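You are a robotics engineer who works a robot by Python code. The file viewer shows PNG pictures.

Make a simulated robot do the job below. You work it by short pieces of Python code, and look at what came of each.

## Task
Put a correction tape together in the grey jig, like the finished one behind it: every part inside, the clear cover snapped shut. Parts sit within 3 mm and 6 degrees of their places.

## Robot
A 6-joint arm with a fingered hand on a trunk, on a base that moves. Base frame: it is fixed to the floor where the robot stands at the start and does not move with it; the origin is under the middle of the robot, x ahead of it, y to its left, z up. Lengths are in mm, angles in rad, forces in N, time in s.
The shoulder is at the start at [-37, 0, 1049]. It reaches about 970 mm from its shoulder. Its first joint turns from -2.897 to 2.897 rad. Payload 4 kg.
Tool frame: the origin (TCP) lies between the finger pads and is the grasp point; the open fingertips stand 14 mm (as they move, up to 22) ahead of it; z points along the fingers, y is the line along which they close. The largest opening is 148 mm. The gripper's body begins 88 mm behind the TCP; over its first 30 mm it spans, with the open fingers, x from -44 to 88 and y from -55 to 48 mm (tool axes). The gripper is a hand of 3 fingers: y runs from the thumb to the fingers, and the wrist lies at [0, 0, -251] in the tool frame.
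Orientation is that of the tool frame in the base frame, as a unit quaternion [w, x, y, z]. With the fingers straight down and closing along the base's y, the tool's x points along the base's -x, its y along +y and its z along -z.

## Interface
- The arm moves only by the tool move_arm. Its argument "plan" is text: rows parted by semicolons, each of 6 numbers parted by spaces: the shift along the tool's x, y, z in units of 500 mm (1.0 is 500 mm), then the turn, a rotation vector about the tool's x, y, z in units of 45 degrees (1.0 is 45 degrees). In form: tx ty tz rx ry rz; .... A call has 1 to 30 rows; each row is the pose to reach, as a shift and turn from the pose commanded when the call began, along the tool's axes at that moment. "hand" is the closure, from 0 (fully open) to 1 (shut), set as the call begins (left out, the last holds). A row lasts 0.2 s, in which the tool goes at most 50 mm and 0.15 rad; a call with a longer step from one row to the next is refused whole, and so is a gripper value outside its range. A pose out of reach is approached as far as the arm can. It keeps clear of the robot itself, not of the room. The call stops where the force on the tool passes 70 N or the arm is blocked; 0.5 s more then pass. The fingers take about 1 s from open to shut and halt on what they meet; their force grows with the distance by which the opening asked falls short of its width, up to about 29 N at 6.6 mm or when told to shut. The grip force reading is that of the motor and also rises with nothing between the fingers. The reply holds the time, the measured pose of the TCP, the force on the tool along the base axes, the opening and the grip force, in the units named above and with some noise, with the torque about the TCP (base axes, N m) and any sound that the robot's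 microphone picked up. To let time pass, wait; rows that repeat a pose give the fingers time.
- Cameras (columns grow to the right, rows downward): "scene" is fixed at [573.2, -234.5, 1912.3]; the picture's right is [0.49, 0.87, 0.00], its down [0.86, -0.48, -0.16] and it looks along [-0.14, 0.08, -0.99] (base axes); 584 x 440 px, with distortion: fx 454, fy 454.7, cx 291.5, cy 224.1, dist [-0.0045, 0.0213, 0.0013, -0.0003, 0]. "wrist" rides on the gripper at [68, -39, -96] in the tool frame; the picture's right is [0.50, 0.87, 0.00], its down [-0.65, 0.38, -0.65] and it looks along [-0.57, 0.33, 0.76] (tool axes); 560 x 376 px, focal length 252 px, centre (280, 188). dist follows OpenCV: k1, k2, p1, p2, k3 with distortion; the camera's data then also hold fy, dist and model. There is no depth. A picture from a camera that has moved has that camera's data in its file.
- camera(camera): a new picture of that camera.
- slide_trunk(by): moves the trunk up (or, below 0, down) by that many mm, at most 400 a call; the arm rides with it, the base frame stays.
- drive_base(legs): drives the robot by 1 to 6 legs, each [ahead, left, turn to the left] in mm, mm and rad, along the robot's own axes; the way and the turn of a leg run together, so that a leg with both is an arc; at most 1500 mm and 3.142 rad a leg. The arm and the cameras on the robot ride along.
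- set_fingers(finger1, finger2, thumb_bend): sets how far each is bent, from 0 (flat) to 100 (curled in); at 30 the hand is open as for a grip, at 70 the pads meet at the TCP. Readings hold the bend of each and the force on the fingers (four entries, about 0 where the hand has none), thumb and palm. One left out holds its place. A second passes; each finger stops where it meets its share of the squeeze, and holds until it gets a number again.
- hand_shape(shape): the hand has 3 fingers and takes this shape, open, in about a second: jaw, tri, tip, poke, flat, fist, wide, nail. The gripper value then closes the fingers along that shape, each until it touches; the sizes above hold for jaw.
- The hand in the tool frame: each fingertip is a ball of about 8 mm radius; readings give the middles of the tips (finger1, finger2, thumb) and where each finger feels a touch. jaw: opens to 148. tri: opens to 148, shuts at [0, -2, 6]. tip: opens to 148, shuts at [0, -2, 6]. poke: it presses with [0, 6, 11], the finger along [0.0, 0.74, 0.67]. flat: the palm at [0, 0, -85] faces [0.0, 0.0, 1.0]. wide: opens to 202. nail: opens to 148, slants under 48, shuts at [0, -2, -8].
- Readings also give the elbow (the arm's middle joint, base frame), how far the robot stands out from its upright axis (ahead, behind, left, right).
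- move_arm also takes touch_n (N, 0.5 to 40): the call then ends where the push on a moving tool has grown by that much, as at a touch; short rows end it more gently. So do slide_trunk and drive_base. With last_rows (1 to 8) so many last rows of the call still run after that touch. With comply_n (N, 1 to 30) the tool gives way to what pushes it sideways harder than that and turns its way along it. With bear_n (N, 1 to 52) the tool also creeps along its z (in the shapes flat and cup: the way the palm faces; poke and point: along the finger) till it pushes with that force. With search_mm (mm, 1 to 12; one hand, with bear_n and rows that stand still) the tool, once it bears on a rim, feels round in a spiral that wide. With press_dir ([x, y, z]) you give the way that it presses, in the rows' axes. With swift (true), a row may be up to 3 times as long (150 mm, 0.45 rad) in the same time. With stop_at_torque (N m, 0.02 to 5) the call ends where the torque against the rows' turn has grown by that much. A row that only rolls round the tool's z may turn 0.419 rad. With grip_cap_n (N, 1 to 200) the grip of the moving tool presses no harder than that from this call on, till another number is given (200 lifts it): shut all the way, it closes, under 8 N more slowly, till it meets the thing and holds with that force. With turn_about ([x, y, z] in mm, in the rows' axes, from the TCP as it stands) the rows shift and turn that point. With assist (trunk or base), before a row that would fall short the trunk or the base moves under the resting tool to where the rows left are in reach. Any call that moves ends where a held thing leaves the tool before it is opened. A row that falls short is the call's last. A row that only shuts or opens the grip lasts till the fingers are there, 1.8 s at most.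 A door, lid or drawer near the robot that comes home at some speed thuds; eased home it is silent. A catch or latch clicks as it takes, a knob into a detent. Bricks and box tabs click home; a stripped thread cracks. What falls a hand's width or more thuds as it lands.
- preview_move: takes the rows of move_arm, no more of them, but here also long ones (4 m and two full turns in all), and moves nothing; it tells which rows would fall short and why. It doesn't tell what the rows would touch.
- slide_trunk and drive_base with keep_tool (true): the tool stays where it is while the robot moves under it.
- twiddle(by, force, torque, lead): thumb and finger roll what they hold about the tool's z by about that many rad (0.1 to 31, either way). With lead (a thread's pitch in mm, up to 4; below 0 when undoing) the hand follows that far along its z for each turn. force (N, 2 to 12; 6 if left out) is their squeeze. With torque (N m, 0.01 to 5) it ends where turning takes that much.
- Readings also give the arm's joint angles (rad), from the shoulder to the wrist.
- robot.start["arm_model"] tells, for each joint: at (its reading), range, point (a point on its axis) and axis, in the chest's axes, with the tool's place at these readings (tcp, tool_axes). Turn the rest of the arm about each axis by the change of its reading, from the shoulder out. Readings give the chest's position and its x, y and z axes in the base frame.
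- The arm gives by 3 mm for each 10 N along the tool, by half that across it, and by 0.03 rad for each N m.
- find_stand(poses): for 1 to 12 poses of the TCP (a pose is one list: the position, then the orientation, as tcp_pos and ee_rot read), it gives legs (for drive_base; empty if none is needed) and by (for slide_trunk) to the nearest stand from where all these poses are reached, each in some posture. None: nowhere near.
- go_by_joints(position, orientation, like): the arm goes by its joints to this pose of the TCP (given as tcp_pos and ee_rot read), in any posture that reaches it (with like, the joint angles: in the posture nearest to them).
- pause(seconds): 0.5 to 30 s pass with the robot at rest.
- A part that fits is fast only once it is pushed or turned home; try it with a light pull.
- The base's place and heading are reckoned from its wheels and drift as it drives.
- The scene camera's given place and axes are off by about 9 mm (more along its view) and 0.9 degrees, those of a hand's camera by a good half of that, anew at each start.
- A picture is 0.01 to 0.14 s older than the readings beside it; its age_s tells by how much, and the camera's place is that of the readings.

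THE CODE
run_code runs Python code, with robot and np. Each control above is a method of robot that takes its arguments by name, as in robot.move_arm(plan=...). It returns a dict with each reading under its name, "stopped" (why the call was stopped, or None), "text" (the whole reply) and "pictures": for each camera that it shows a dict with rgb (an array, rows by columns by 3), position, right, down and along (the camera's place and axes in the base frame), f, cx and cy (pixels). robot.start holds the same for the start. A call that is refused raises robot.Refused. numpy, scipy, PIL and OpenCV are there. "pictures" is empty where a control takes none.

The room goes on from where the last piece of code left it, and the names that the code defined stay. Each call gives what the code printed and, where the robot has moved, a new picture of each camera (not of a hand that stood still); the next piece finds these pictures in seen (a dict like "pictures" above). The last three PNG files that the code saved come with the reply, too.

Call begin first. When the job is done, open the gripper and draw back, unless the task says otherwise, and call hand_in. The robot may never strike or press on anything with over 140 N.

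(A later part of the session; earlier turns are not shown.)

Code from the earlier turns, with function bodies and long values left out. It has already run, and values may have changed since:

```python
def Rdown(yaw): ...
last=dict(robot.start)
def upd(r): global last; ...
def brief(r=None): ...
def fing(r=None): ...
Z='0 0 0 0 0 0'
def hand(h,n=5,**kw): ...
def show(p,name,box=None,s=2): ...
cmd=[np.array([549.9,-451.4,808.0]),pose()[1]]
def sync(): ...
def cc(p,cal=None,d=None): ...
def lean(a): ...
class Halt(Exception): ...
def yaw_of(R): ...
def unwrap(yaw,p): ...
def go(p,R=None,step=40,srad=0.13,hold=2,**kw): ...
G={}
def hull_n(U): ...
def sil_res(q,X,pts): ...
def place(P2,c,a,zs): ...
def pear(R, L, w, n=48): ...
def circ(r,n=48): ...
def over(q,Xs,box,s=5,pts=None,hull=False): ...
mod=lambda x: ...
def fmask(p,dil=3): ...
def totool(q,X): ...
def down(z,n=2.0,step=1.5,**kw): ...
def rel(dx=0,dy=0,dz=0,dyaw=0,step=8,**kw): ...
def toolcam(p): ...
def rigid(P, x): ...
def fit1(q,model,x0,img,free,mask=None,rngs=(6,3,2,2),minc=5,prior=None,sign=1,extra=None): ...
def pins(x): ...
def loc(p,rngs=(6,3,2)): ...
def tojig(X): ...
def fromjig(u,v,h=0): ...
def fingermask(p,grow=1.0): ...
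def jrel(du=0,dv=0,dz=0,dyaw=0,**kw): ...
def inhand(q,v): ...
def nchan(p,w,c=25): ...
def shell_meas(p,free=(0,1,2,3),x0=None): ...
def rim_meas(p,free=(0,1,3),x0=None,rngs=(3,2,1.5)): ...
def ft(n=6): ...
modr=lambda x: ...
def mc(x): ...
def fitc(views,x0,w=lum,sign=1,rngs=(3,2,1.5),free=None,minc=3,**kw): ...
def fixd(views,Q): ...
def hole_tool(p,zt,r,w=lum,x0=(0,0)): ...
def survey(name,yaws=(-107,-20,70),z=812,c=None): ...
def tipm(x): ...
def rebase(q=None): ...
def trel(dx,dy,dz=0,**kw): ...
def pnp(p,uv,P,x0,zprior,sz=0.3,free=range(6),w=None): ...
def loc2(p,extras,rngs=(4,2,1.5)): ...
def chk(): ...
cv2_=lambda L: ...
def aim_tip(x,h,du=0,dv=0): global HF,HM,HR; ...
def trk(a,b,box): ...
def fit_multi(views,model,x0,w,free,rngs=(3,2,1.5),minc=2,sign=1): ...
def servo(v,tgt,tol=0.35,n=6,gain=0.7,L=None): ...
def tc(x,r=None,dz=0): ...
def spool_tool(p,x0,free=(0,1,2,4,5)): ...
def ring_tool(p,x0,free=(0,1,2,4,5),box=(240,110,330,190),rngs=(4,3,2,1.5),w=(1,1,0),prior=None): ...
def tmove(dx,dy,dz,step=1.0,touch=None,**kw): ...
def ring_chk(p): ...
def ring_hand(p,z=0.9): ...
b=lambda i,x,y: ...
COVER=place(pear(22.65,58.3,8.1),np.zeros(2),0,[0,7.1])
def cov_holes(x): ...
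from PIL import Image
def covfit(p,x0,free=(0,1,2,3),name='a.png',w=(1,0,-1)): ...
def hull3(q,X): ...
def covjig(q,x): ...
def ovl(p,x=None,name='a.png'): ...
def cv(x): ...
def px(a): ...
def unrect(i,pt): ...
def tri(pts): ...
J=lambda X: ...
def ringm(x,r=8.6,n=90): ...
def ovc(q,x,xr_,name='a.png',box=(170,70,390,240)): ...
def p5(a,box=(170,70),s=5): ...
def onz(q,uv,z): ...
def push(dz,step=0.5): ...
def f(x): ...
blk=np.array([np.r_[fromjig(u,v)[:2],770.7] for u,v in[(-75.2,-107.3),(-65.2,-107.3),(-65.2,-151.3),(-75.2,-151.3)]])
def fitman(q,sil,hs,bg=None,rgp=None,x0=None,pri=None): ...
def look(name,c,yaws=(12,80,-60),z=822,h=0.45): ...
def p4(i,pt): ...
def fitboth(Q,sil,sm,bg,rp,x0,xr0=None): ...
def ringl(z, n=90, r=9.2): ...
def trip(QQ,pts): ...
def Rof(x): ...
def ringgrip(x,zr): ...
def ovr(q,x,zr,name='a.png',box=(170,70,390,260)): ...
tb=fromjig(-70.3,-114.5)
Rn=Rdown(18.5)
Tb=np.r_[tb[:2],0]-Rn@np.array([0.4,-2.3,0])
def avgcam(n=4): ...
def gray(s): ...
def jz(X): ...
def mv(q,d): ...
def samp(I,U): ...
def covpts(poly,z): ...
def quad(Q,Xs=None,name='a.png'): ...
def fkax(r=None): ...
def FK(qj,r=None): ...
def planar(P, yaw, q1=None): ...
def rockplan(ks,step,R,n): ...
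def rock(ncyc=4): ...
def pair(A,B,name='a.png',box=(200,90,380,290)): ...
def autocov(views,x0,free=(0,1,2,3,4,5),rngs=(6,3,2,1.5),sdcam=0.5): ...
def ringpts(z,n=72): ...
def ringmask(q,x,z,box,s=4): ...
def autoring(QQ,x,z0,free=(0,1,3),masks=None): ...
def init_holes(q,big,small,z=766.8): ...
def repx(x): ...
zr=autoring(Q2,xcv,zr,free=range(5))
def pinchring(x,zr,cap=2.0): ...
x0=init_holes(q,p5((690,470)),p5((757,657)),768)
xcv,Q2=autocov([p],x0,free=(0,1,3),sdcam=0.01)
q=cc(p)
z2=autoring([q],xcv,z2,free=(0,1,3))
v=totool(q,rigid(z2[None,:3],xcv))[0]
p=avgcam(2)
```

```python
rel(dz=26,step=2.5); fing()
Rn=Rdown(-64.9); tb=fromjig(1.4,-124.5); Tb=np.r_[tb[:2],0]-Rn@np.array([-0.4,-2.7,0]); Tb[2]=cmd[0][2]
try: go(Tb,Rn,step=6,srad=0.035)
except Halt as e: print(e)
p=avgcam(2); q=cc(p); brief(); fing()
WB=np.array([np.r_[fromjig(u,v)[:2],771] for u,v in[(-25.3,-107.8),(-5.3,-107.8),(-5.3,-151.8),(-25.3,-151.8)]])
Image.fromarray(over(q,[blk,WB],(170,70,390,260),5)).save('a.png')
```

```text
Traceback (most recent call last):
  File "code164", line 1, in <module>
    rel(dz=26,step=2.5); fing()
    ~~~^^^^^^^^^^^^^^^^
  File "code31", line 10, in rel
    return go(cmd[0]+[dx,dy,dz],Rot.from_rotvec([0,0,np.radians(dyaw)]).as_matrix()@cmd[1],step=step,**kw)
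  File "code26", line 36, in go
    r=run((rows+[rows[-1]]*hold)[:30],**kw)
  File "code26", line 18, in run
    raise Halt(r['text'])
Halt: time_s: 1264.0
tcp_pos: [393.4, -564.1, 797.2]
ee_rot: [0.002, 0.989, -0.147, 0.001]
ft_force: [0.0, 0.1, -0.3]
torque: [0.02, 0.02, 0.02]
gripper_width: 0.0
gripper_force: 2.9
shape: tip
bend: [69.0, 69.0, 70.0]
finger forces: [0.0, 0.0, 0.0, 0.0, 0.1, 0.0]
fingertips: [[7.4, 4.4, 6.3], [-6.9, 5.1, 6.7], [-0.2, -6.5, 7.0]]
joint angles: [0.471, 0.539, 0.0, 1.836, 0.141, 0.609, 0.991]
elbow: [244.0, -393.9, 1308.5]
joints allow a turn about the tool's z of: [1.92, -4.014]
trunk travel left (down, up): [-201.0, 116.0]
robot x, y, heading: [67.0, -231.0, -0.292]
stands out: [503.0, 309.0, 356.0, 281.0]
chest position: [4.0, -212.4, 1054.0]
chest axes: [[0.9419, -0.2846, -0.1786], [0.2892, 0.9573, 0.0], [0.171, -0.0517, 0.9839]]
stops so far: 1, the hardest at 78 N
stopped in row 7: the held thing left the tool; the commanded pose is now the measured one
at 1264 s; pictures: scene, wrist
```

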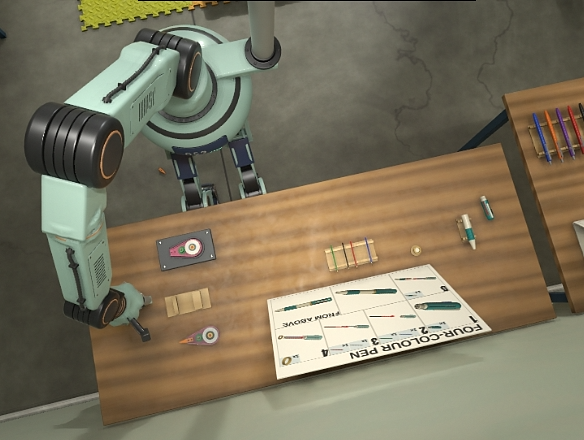

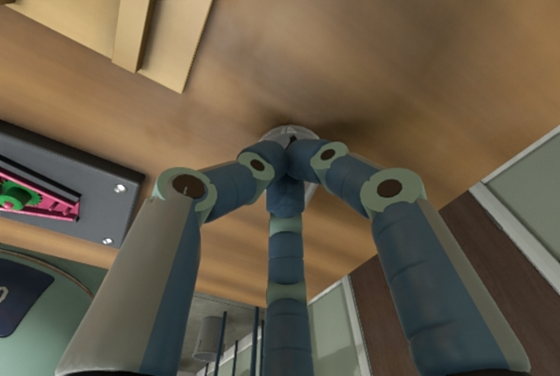

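```python
rel(dz=20,step=5); upd(robot.hand_shape(shape='nail')); hand(0.45,6,grip_cap_n=2.5)
Q=look('c5',xcv[:2],yaws=(-107,-30),z=812)
xcv,Q2=autocov(G['c5'],np.r_[xcv[:2],760.4,xcv[3],0,0],rngs=(12,8,4,2,1.5),free=(0,1,2,3)); repx(xcv); zr=autoring(Q2,xcv,zr)
quad(Q2,cov_holes(xcv)+[rigid(COVER[:50],xcv),rigid(COVER[50:],xcv),rigid(ringl(zr),xcv)])
for h in (0.7,0.8,0.87,0.93,1.0): hand(h,6); print(h,end=' '); fing()
```

```text
cov n [[156, 17, 12], [191, 18, 14]] med 0.17
  cover [-164.7  -97.9  760.7] axis base 11.7 tilt [0. 0.]
  ring [13.26  6.03  8.5 ] normal az/el [39.7  0. ] r 14.6 az 24 cost 155
0.7 nail w 43.4 bend [62.0, 62.0, 51.0] tips [[25.0, 14.7, -8.2], [-25.1, 15.4, -8.7], [0.2, -29.6, -8.1]] ff [0.0, 0.0, 0.0, 0.0, 0.1, 0.0] []
0.8 nail w 29.5 bend [67.0, 67.0, 55.0] tips [[19.9, 11.8, -8.1], [-20.3, 11.5, -7.6], [-0.3, -22.7, -9.7]] ff [0.0, 0.0, 0.0, 0.0, 0.0, 0.0] []
0.87 nail w 19.5 bend [70.0, 71.0, 58.0] tips [[14.9, 7.7, -7.7], [-14.6, 8.8, -7.8], [-0.9, -17.9, -7.5]] ff [0.1, 0.0, 0.0, 0.0, 0.0, 0.0] []
0.93 nail w 9.9 bend [72.0, 72.0, 61.0] tips [[11.9, 5.6, -7.9], [-11.6, 6.2, -8.3], [0.3, -13.0, -8.2]] ff [0.0, 0.1, 0.1, 0.0, 0.1, 0.0] []
1.0 nail w 0.0 bend [74.0, 74.0, 65.0] tips [[6.6, 4.5, -7.0], [-6.7, 4.1, -6.9], [0.0, -7.0, -7.5]] ff [0.0, 0.0, 0.0, 0.0, 0.0, 0.0] []
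at 1285 s; pictures: scene, wrist, a.png
```

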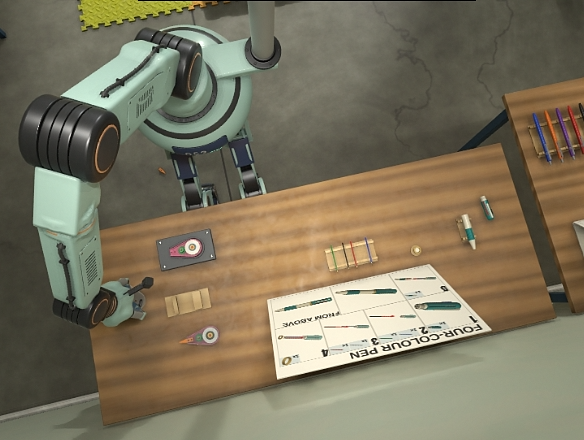

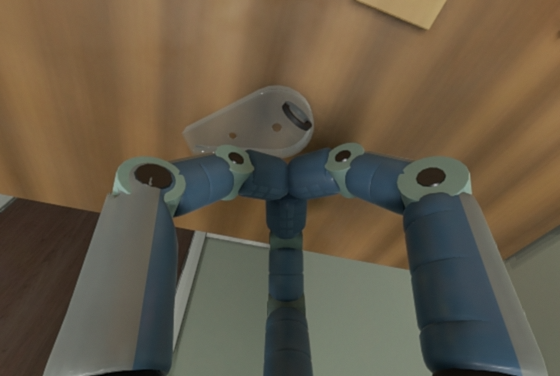

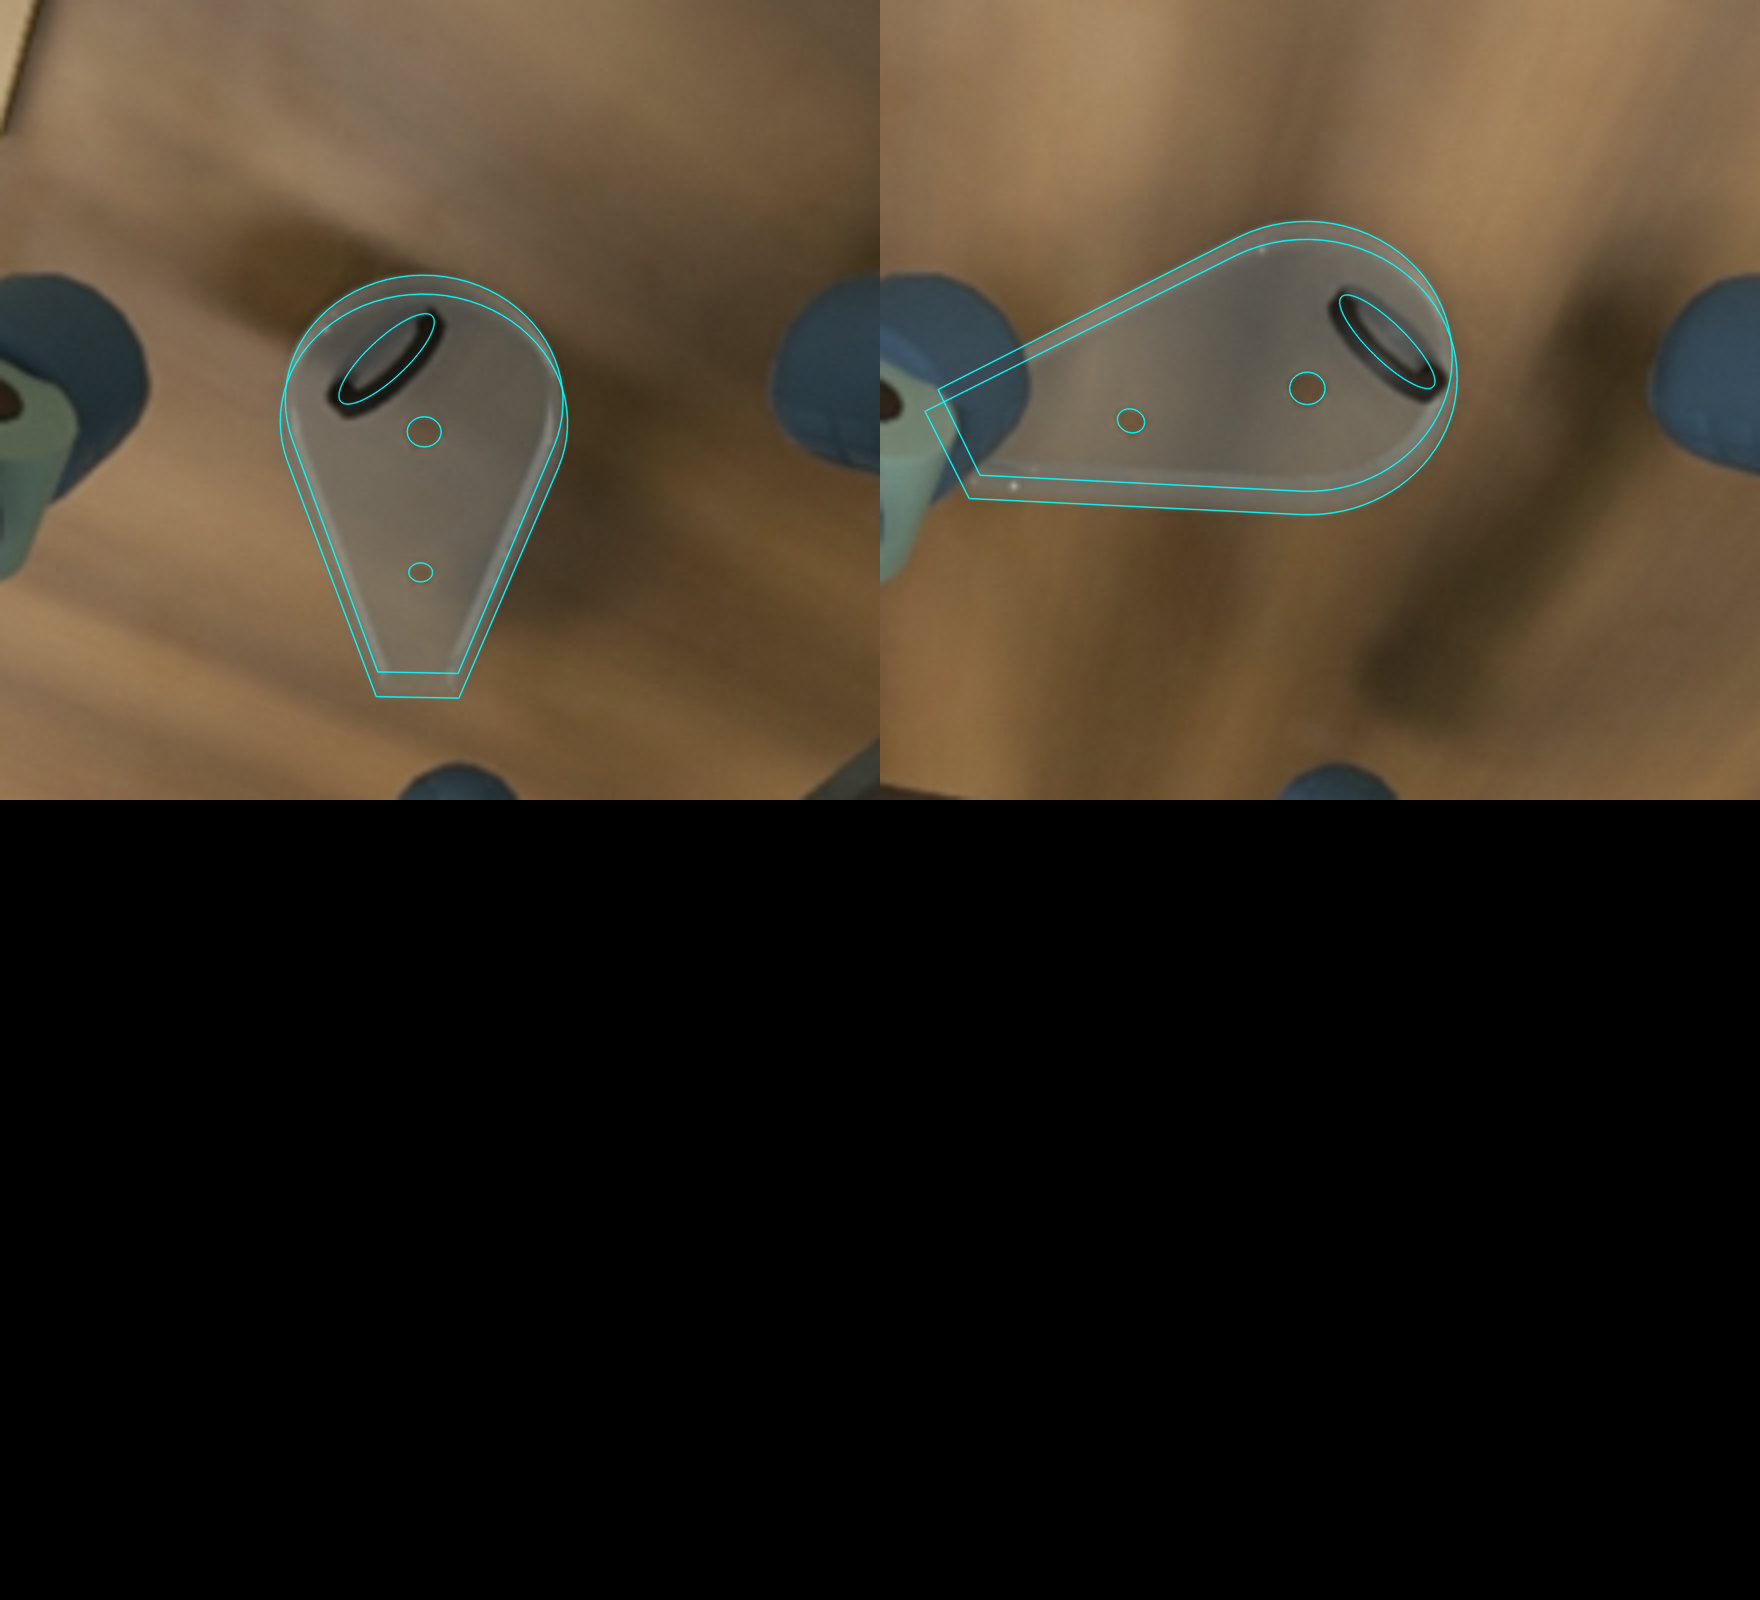

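```python
for h in (0.68,0.66,0.64,0.62,0.58): hand(h,6); print(h,end=' '); fing()
```

```text
0.68 nail w 48.2 bend [61.0, 61.0, 50.0] tips [[28.1, 16.0, -7.9], [-28.8, 16.1, -8.2], [0.1, -31.8, -8.0]] ff [0.0, 0.0, 0.0, 0.0, 0.0, 0.0] []
0.66 nail w 49.2 bend [60.0, 60.0, 50.0] tips [[28.4, 16.0, -7.3], [-27.9, 16.1, -6.9], [-0.4, -32.4, -7.3]] ff [0.1, 0.1, 0.0, 0.0, 0.1, 0.0] []
0.64 nail w 52.9 bend [58.0, 58.0, 48.0] tips [[29.4, 17.4, -5.1], [-29.9, 17.0, -5.0], [-0.5, -33.6, -5.4]] ff [0.0, 0.0, 0.1, 0.0, 0.0, 0.1] []
0.62 nail w 54.4 bend [57.0, 57.0, 48.0] tips [[32.0, 18.7, -3.9], [-31.2, 18.0, -3.0], [0.4, -34.6, -3.7]] ff [0.0, 0.1, 0.1, 0.0, 0.0, 0.1] []
0.58 nail w 61.9 bend [54.0, 54.0, 46.0] tips [[34.2, 20.4, 0.6], [-34.2, 18.9, 0.1], [0.3, -38.9, 0.4]] ff [0.0, 0.0, 0.0, 0.1, 0.0, 0.0] []
at 1293 s; pictures: scene, wrist
```

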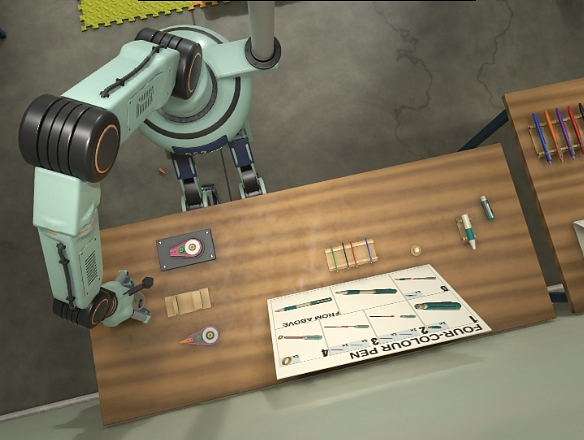

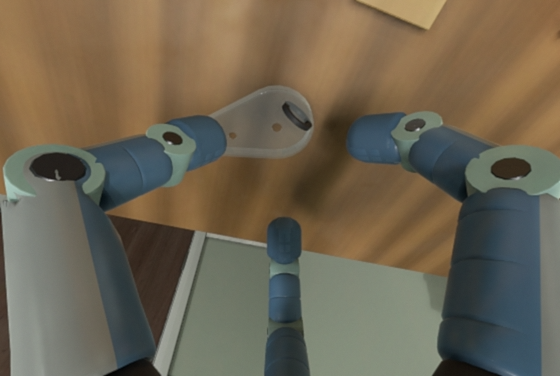

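```python
hand(0.655,6); fing()
def holein(q,x): 
    v=totool(q,x[None,:3])[0]; a=(Rof(x)[:,0])@q['Rt']; return v,np.degrees(np.arctan2(a[1],a[0]))
yw=np.degrees(xcv[3])-60
go(np.r_[xcv[:2],790],yw); go(np.r_[xcv[:2],772],yw,step=4)
VT=np.array([0.9*0.866,0.9*0.5])
for i in range(4):
    p=avgcam(2); xx,Q2=autocov([p],xcv,free=(0,1,3),sdcam=0.01,rngs=(4,2,1.5)); v,a=holein(Q2[0],xx); print(v,a)
    e=v[:2]-VT
    if np.linalg.norm(e)<0.45 and abs(a-30)<1.5: break
    tmove(e[0]*0.8,e[1]*0.8,0); rel(dyaw=30-a)
ovr(Q2[0],xx,zr); fing()
```

```text
nail w 51.1 bend [59.0, 59.0, 48.0] tips [[29.5, 17.7, -6.2], [-29.0, 17.5, -6.2], [-0.1, -34.1, -6.9]] ff [0.0, 0.0, 0.0, 0.1, 0.0, 0.0] []
  cov n [[142, 1, 15]] med 0.21
[-0.79 -0.94 12.34] 29.795341218334993
  cov n [[141, 0, 15]] med 0.16
[ 0.47  0.39 13.25] 29.783476434005173
nail w 51.1 bend [59.0, 59.0, 48.0] tips [[29.5, 16.0, -6.0], [-29.0, 17.5, -6.2], [-0.1, -34.1, -6.9]] ff [0.1, 0.0, 0.1, 0.0, 0.0, 0.0] []
at 1301 s; pictures: scene, wrist, a.png
```

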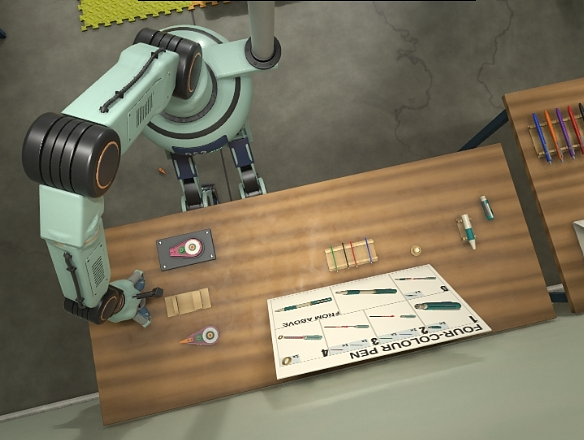

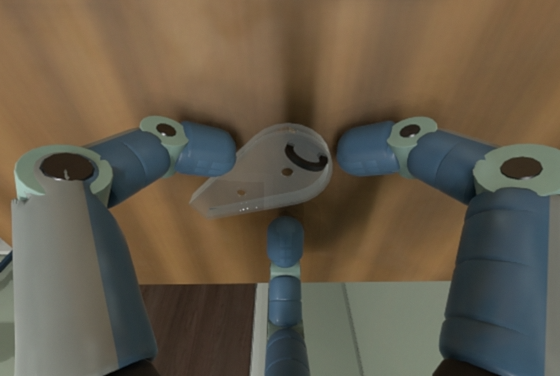

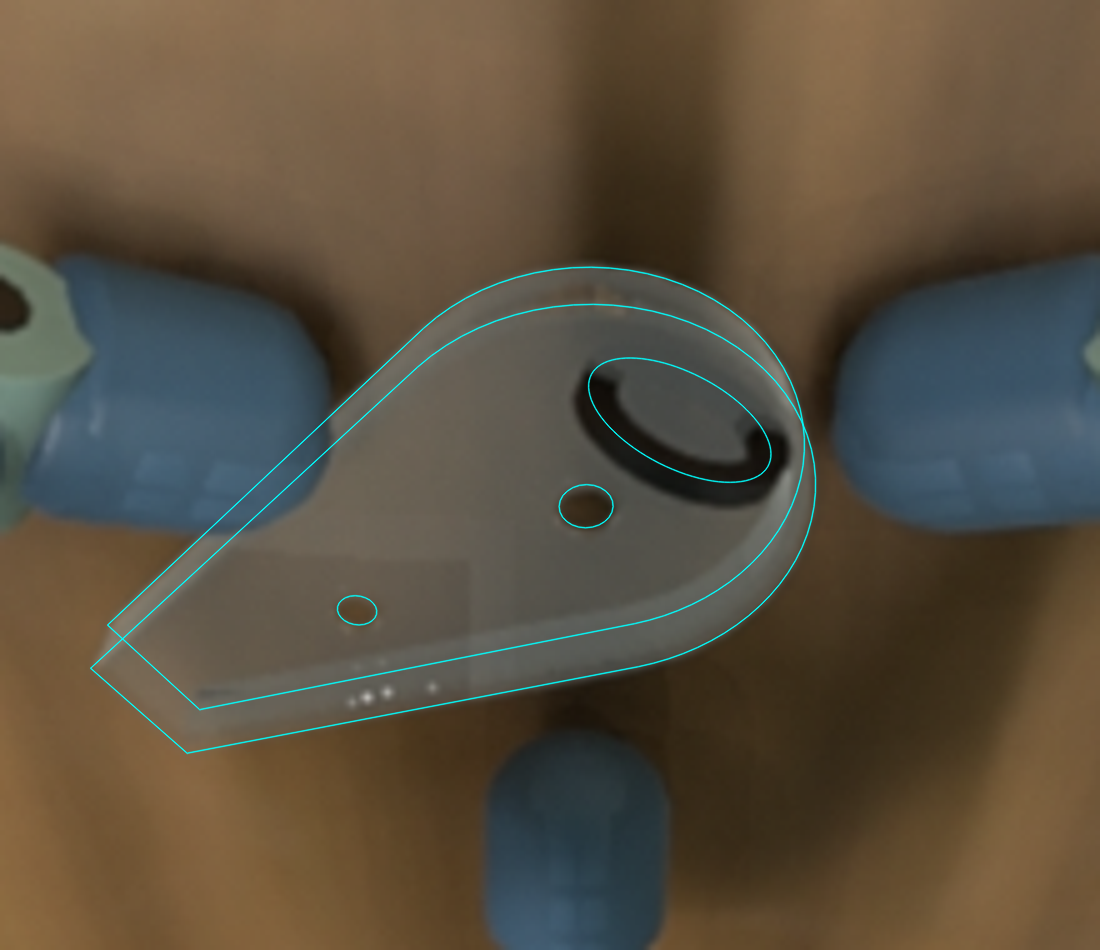

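```python
r=down(757,2.5,0.6); fing()
c0=cmd[0].copy(); R0=cmd[1].copy()
r=upd(robot.move_arm(plan=';'.join([Z]*8),hand=1.0,grip_cap_n=3,bear_n=3)); brief(); fing(); sync()
p=avgcam(2); brief(); fing(); show(p,'a.png',(170,70,390,260),5)
```

```text
down: [380.8, -570.5, 762.3] [-0.5, -0.3, 0.5] stopped in row 22: the force on the tool changed by as much as was asked; the commanded pose now lies on the row's line, as far along as the tool got
nail w 50.8 bend [59.0, 59.0, 48.0] tips [[28.2, 17.6, -6.2], [-29.0, 17.5, -6.2], [-0.1, -34.1, -6.9]] ff [0.0, 0.6, 0.1, 0.1, 0.0, 0.0] [('touch', [None, [-25.9, 14.1, 2.3], None])]
t 1308.4 pos [379.3, -570.2, 760.0] yaw -48.3 z [-0.003, 0.003, -1.0] F [0.0, 0.1, 3.1] w 46.0 gf 2.5 stop None snd []
nail w 46.0 bend [63.0, 62.0, 50.0] tips [[24.9, 14.6, -8.4], [-25.6, 14.0, -8.3], [-0.6, -32.1, -7.3]] ff [1.2, 1.6, 0.0, 0.0, 2.7, 0.0] [('touch', [[20.2, 9.5, -7.7], [-21.5, 9.9, -7.4], [0.0, -25.6, -3.3]])]
t 1308.9 pos [379.3, -570.2, 760.0] yaw -48.3 z [-0.003, 0.003, -1.0] F [-1.4, 0.3, 3.2] w 46.0 gf 3.2 stop None snd []
nail w 46.0 bend [63.0, 62.0, 50.0] tips [[24.9, 14.6, -8.4], [-25.6, 14.0, -8.3], [-0.6, -32.1, -7.3]] ff [1.2, 1.6, 0.0, 0.0, 2.7, 0.0] [('touch', [[20.4, 10.3, -7.7], [-21.4, 10.4, -7.6], [-0.1, -26.3, -3.5]])]
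at 1309 s; pictures: scene, wrist, a.png
```

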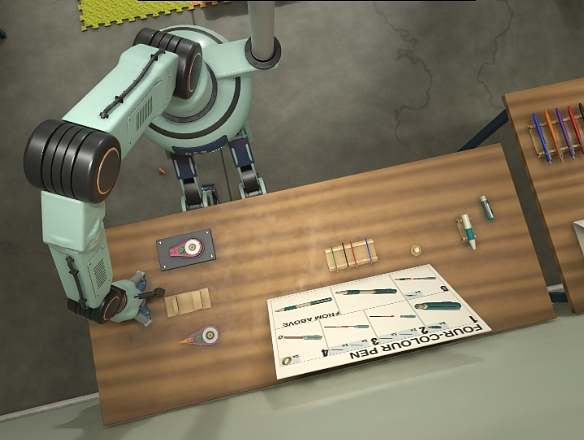

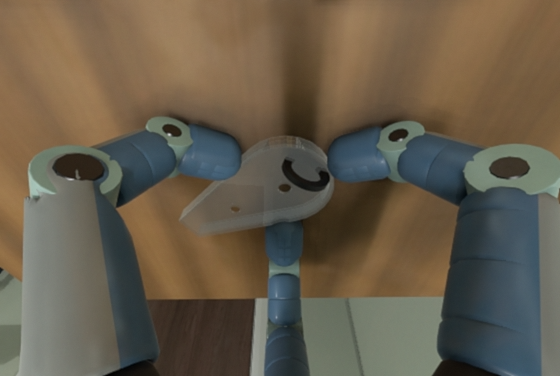

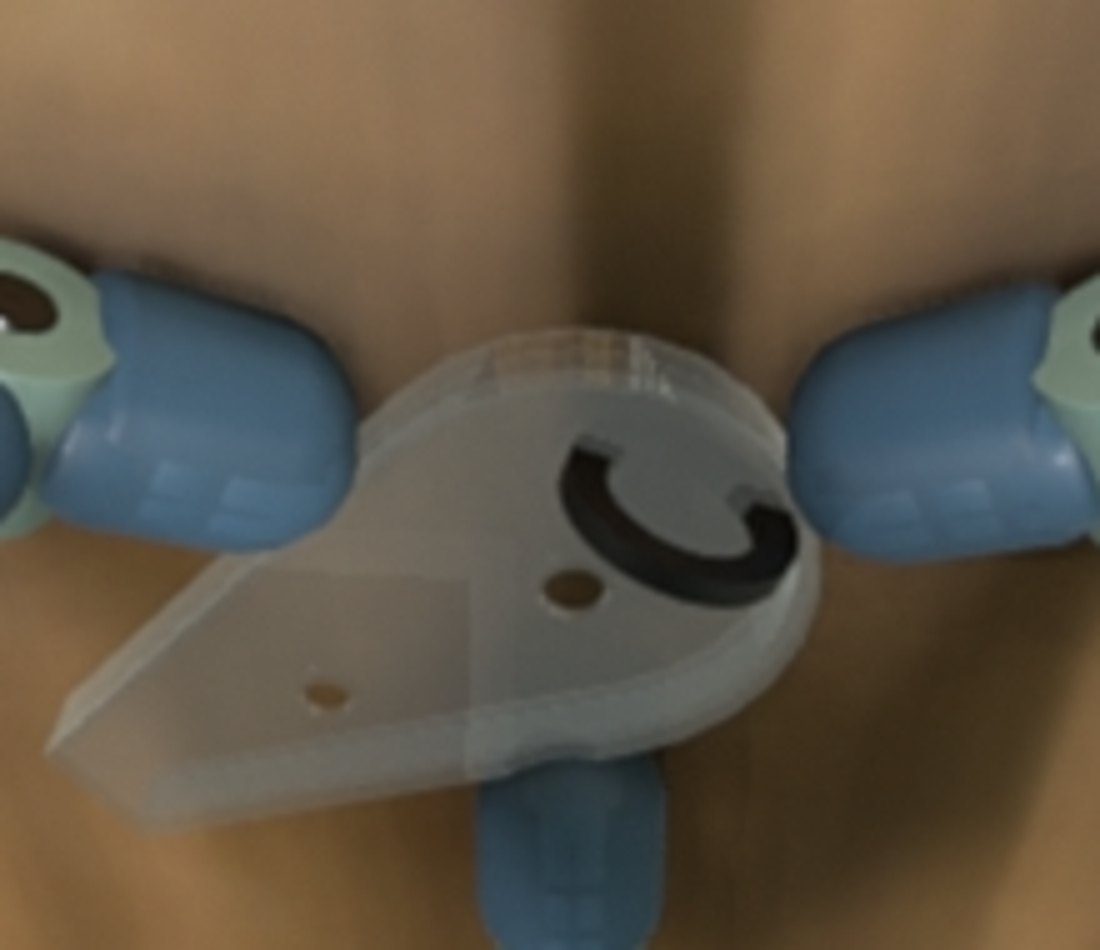

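```python
try: rel(dz=8,step=1.0)
except Halt as e: print(str(e)[-100:])
p=avgcam(2); brief(); fing()
def covtool(p,x0,free=range(6),rngs=(6,3,2,1.5)):
    q=toolcam(p); q['rgb']=p['rgb']; x,_=autocov([q],x0,free=free,sdcam=0.001,rngs=rngs)
    print('  in tool: hole %.1f %.1f rim z %.1f yaw %.1f tilt'%(x[0],-x[1],-x[2],-np.degrees(x[3])),np.degrees(x[4:]).round(1)); return x,q
xt,qt=covtool(p,[0,0,0,np.radians(-30),0,0]); z2=autoring([qt],xt,zr)
Image.fromarray(over(qt,cov_holes(xt)+[rigid(COVER[:50],xt),rigid(COVER[50:],xt),rigid(ringl(z2),xt)],(170,70,390,260),5)).save('a.png')
```

```text
t 1311.5 pos [379.8, -570.3, 767.6] yaw -48.3 z [-0.003, 0.003, -1.0] F [-0.2, -0.1, -0.3] w 46.0 gf 2.5 stop None snd []
nail w 46.0 bend [63.0, 62.0, 50.0] tips [[25.0, 14.1, -9.1], [-25.6, 14.0, -8.3], [-0.4, -30.9, -8.0]] ff [1.0, 1.3, 0.1, 0.0, 1.3, 0.1] [('touch', [[19.1, 9.9, -8.3], [-22.6, 9.1, -6.6], [-2.0, -25.2, -7.2]])]
  cov n [[114, 0, 15]] med 0.22
  in tool: hole 0.1 -1.5 rim z 0.7 yaw 30.0 tilt [-1.8 -0.8]
  ring [13.02  4.61  8.5 ] normal az/el [38.9  0. ] r 13.8 az 20 cost 269
at 1312 s; pictures: scene, wrist, a.png
```

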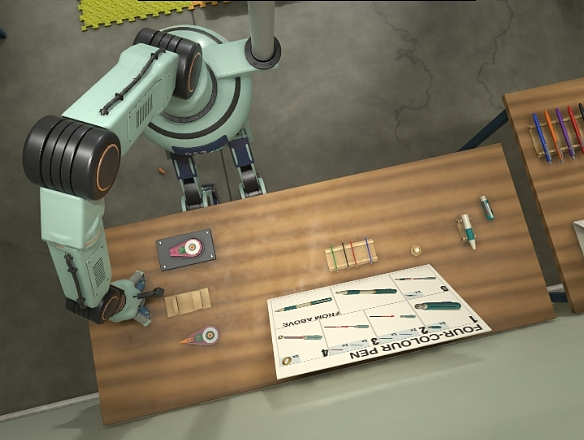

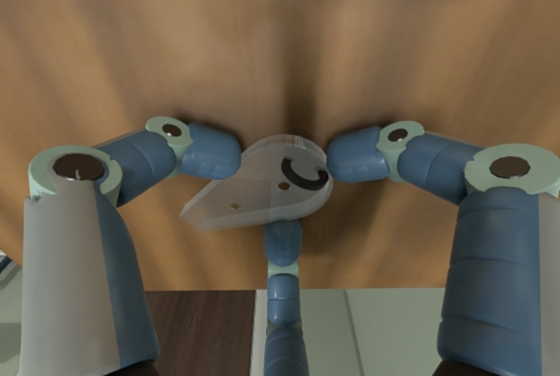

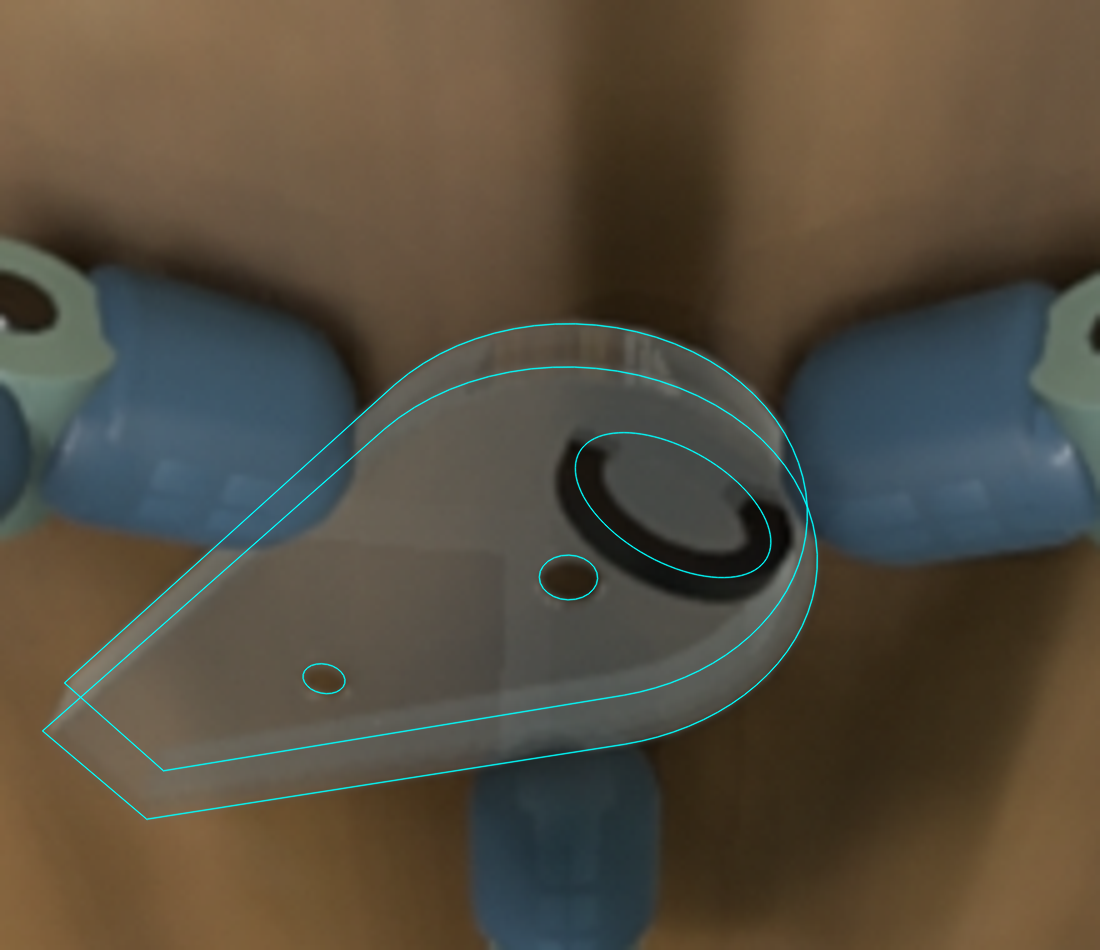

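```python
rel(dz=12,step=2)
Rs=Rdown(13.1); ts_=fromjig(-19,-129.8); Ts=np.r_[ts_[:2],0]-Rs@np.array([0.1,-1.5,0]); Ts[2]=781
go(Ts,Rs,step=7,srad=0.05)
WB=np.array([np.r_[fromjig(u,v)[:2],771] for u,v in[(-25.3,-107.8),(-5.3,-107.8),(-5.3,-151.8),(-25.3,-151.8)]])
p=avgcam(2); q=cc(p); brief(); fing(); print(J(q['T']+q['Rt']@np.array([0.1,-1.5,0.7])))
Image.fromarray(over(q,[blk,WB],(170,70,390,260),5)).save('a.png')
```

```text
t 1318.7 pos [457.3, -441.4, 781.0] yaw 13.4 z [0.004, 0.002, -1.0] F [0.0, 0.1, -0.3] w 45.6 gf 3.0 stop None snd []
nail w 45.6 bend [63.0, 62.0, 50.0] tips [[25.0, 14.2, -7.9], [-25.6, 14.0, -8.3], [-0.4, -30.9, -8.0]] ff [0.9, 1.2, 0.0, 0.1, 1.2, 0.1] [('touch', [[19.4, 10.5, -6.6], [-20.8, 9.1, -6.9], [-1.5, -25.7, -6.7]])]
[ -19.8 -130.8  780.2]
at 1319 s; pictures: scene, wrist, a.png
```

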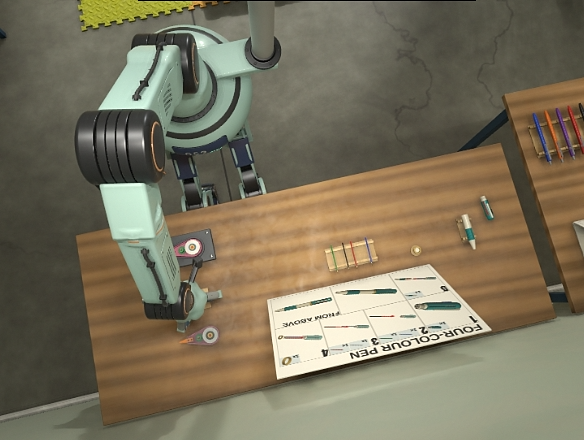

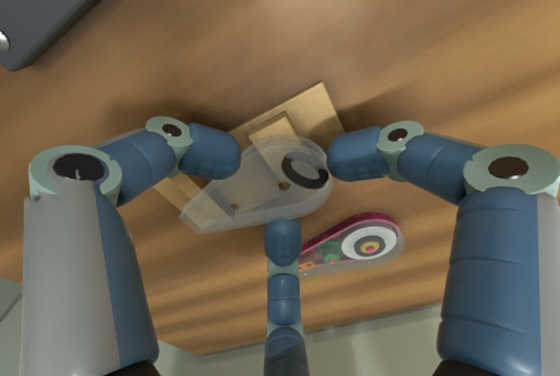

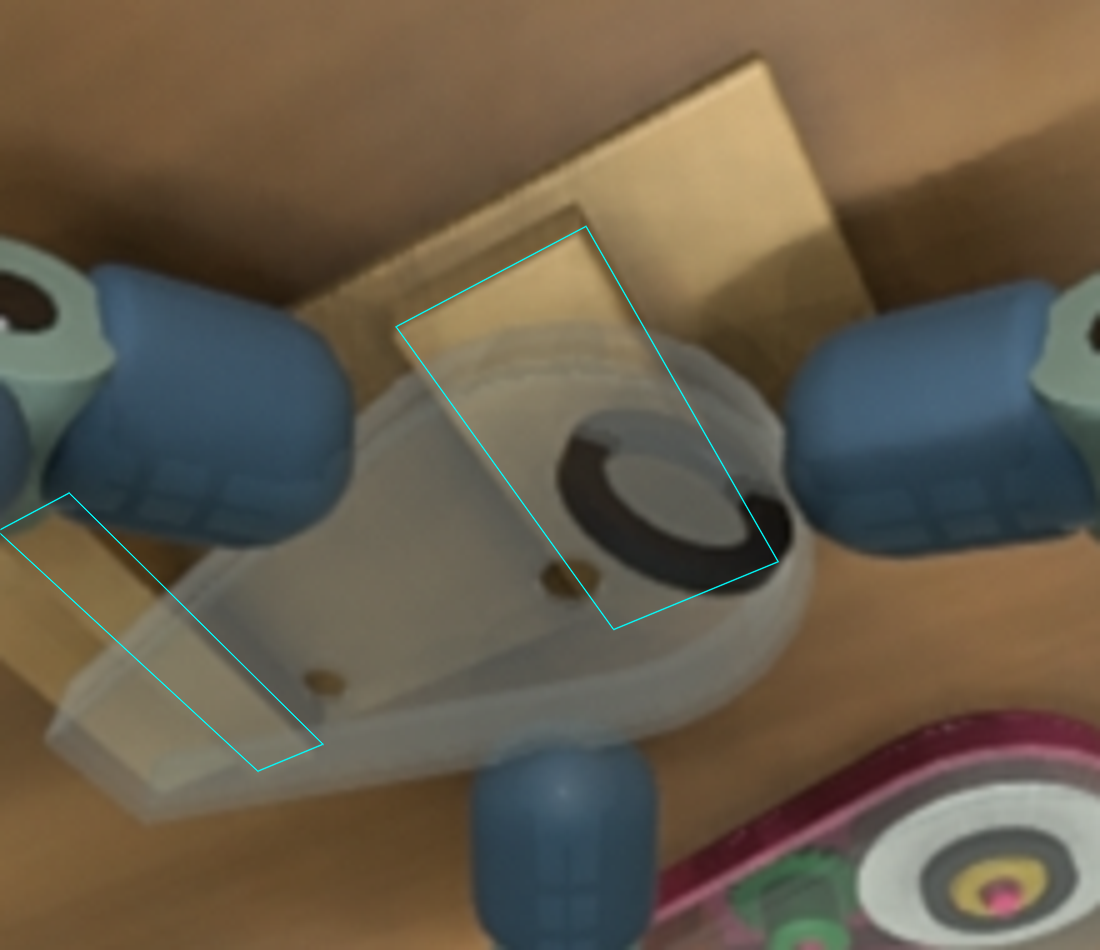

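```python
jrel(0.5,0.8,-6,step=2)
for i in range(5): r=push(1.7)
p=avgcam(2); brief(); fing(); xt,qt=covtool(p,np.r_[xt[:2],4,xt[3],0,0])
Image.fromarray(over(qt,cov_holes(xt)+[rigid(COVER[:50],xt),rigid(COVER[50:],xt),rigid(ringl(zr),xt)],(170,70,390,260),5)).save('a.png')
```

```text
cmd z 773.3 [455.7, -440.1, 774.2] [0.2, -0.09, 0.21] [1.1, 1.5, 0.0, 0.1, 1.4, 0.0] [[25.0, 14.2, -7.9], [-25.6, 14.0, -8.3], [0.1, -30.9, -8.4]] []
cmd z 771.6 [454.9, -439.3, 771.9] [0.01, 0.05, 2.33] [1.5, 2.2, 0.1, 0.0, 2.4, 0.1] [[25.0, 14.2, -7.9], [-25.6, 14.0, -8.3], [0.5, -31.3, -8.3]] []
cmd z 769.9 [455.8, -439.5, 770.8] [0.3, -0.34, 3.11] [1.6, 2.6, 0.1, 0.0, 2.2, 0.1] [[24.4, 14.4, -8.1], [-25.6, 14.0, -8.3], [0.5, -31.3, -8.3]] []
cmd z 768.2 [456.0, -438.5, 770.4] [-0.03, -0.06, 2.54] [1.5, 2.7, 0.0, 0.0, 2.3, 0.0] [[25.5, 13.6, -8.7], [-25.6, 14.0, -8.3], [-0.3, -30.6, -8.4]] []
cmd z 766.5 [455.3, -438.9, 767.1] [-0.99, 0.14, 2.93] [1.2, 2.4, 0.0, 0.1, 3.3, 0.1] [[24.5, 12.6, -8.1], [-25.6, 14.0, -8.3], [-0.3, -30.6, -8.4]] []
t 1328.2 pos [455.3, -438.9, 767.1] yaw 13.4 z [0.004, 0.005, -1.0] F [-1.6, 0.1, 3.6] w 45.2 gf 2.9 stop None snd []
nail w 45.2 bend [63.0, 63.0, 50.0] tips [[24.5, 12.6, -8.1], [-25.6, 14.0, -8.3], [-0.3, -30.6, -8.4]] ff [1.4, 2.5, 0.0, 0.0, 3.3, 0.0] [('touch', [[19.4, 9.6, -8.1], [-21.4, 8.7, -8.0], [-2.3, -24.8, -8.9]])]
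  cov n [[173, 9, 16]] med 0.25
  in tool: hole 0.2 -1.9 rim z -5.3 yaw 29.5 tilt [-0.6  0.8]
at 1328 s; pictures: scene, wrist, a.png
```

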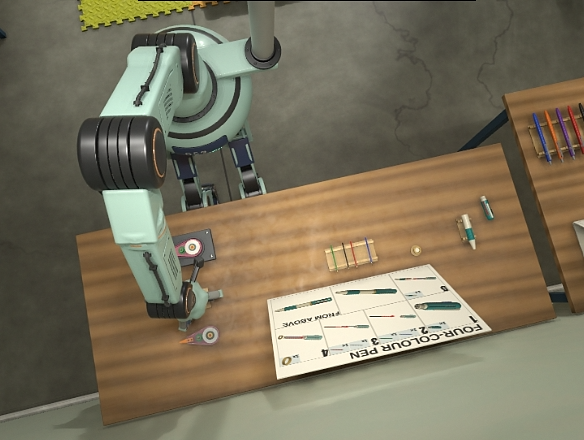

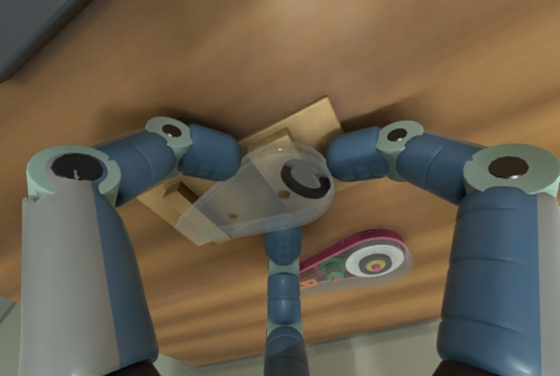

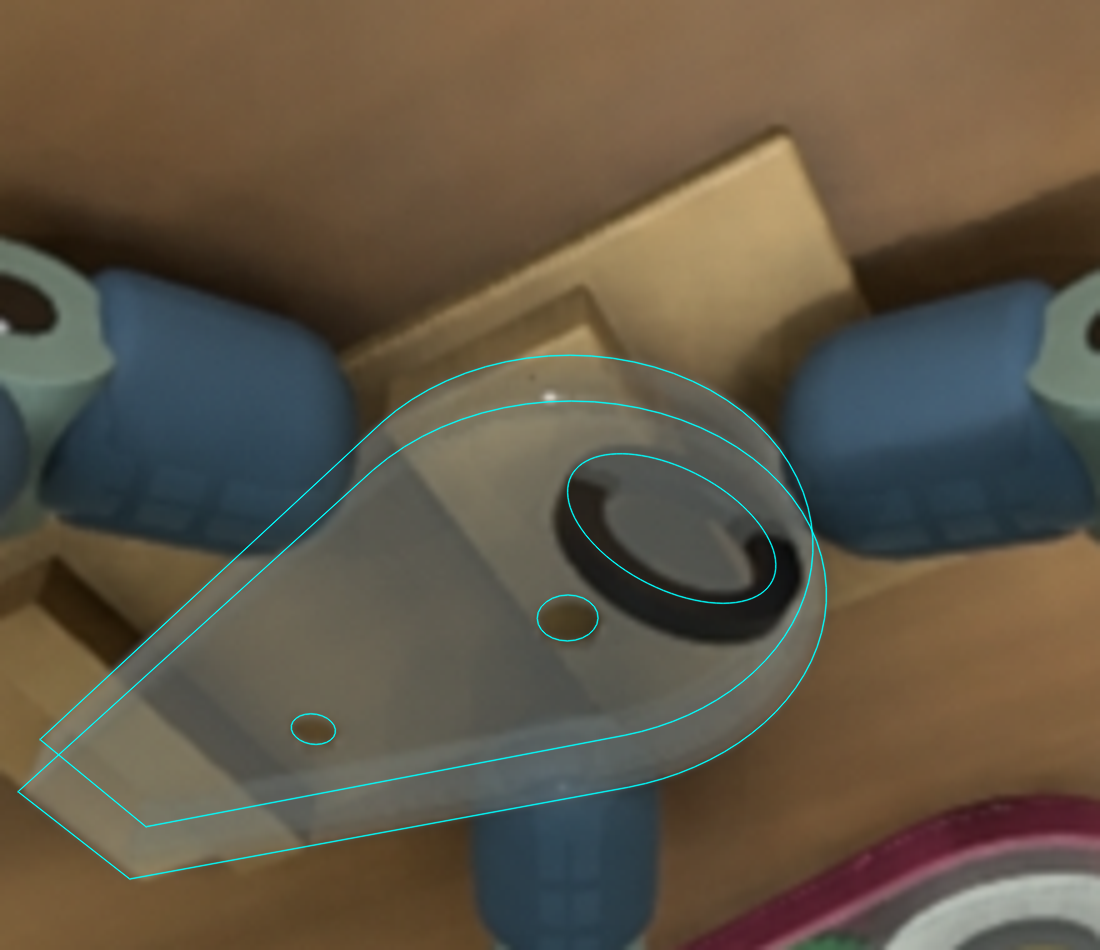

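```python
SEAT=cmd[0].copy(); print(SEAT)
rel(dz=25,step=3); 
Pr=np.r_[fromjig(-150,-105)[:2],812]; Rp,npl=planar(Pr,0.7); go(Pr,Rp,step=15)
def status(name='a.png',ring=True):
    global xt,zr
    p=avgcam(2); xt,qt=covtool(p,xt,rngs=(4,2,1.5))
    if ring: zr=autoring([qt],xt,zr)
    Image.fromarray(over(qt,cov_holes(xt)+[rigid(COVER[:50],xt),rigid(COVER[50:],xt),rigid(ringl(zr),xt)],(170,90,370,260),5)).save(name); return p
p=status('b.png'); fing()
for i in range(2):
    r=rock(4); 
    if r['stopped']: break
    p=status(); fing()
```

```text
[ 455.19 -439.33  766.5 ]
  cov n [[134, 13, 11]] med 0.13
  in tool: hole -0.3 -1.4 rim z -3.7 yaw 29.9 tilt [-1.2  1.4]
  ring [12.78  4.41  8.5 ] normal az/el [40.1  0. ] r 13.5 az 19 cost 179
nail w 45.2 bend [63.0, 63.0, 50.0] tips [[24.5, 12.6, -8.1], [-25.6, 14.0, -8.3], [-0.3, -30.6, -8.4]] ff [1.1, 2.3, 0.0, 0.0, 2.5, 0.1] [('touch', [[19.0, 9.7, -7.6], [-21.0, 8.7, -8.7], [-2.0, -24.7, -8.0]])]
  cov n [[127, 15, 16]] med 0.14
  in tool: hole -0.8 -1.5 rim z -0.1 yaw 30.2 tilt [-1.4  0.4]
  ring [12.73  4.59  8.5 ] normal az/el [39.7  0. ] r 13.5 az 20 cost 202
nail w 45.2 bend [64.0, 63.0, 50.0] tips [[25.1, 13.7, -9.8], [-25.6, 14.0, -8.3], [-0.3, -30.6, -8.4]] ff [1.1, 1.8, 0.0, 0.0, 1.6, 0.0] [('touch', [[19.3, 9.9, -8.3], [-21.6, 8.1, -8.4], [-1.7, -25.2, -7.4]])]
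time_s: 1345.0
tcp_pos: [405.4, -568.6, 809.9]
ee_rot: [0.068, 0.697, 0.713, -0.034]
ft_force: [-0.2, 0.1, 1.3]
torque: [0.01, 0.0, -0.02]
gripper_width: 32.8
gripper_force: 2.9
shape: nail
bend: [69.0, 68.0, 53.0]
finger forces: [0.0, 0.1, 0.0, 0.0, 0.0, 0.0]
fingertips: [[17.4, 10.4, -8.3], [-19.5, 9.3, -9.4], [0.8, -25.3, -8.2]]
joint angles: [0.429, 0.482, 0.0, 1.911, -0.002, 0.457, -0.731]
elbow: [238.8, -372.2, 1325.4]
joints allow a turn about the tool's z of: [3.665, -2.269]
trunk travel left (down, up): [-201.0, 116.0]
robot x, y, heading: [66.9, -230.9, -0.292]
stands out: [478.0, 309.0, 356.0, 277.0]
chest position: [2.5, -211.9, 1054.7]
chest axes: [[0.942, -0.2847, -0.1776], [0.2892, 0.9573, -0.0005], [0.1702, -0.0509, 0.9841]]
stops so far: 1, the hardest at 78 N
stopped in row 14: the held thing left the tool; the commanded pose is now the measured one
at 1345 s; pictures: scene, wrist, b.png, a.png
```

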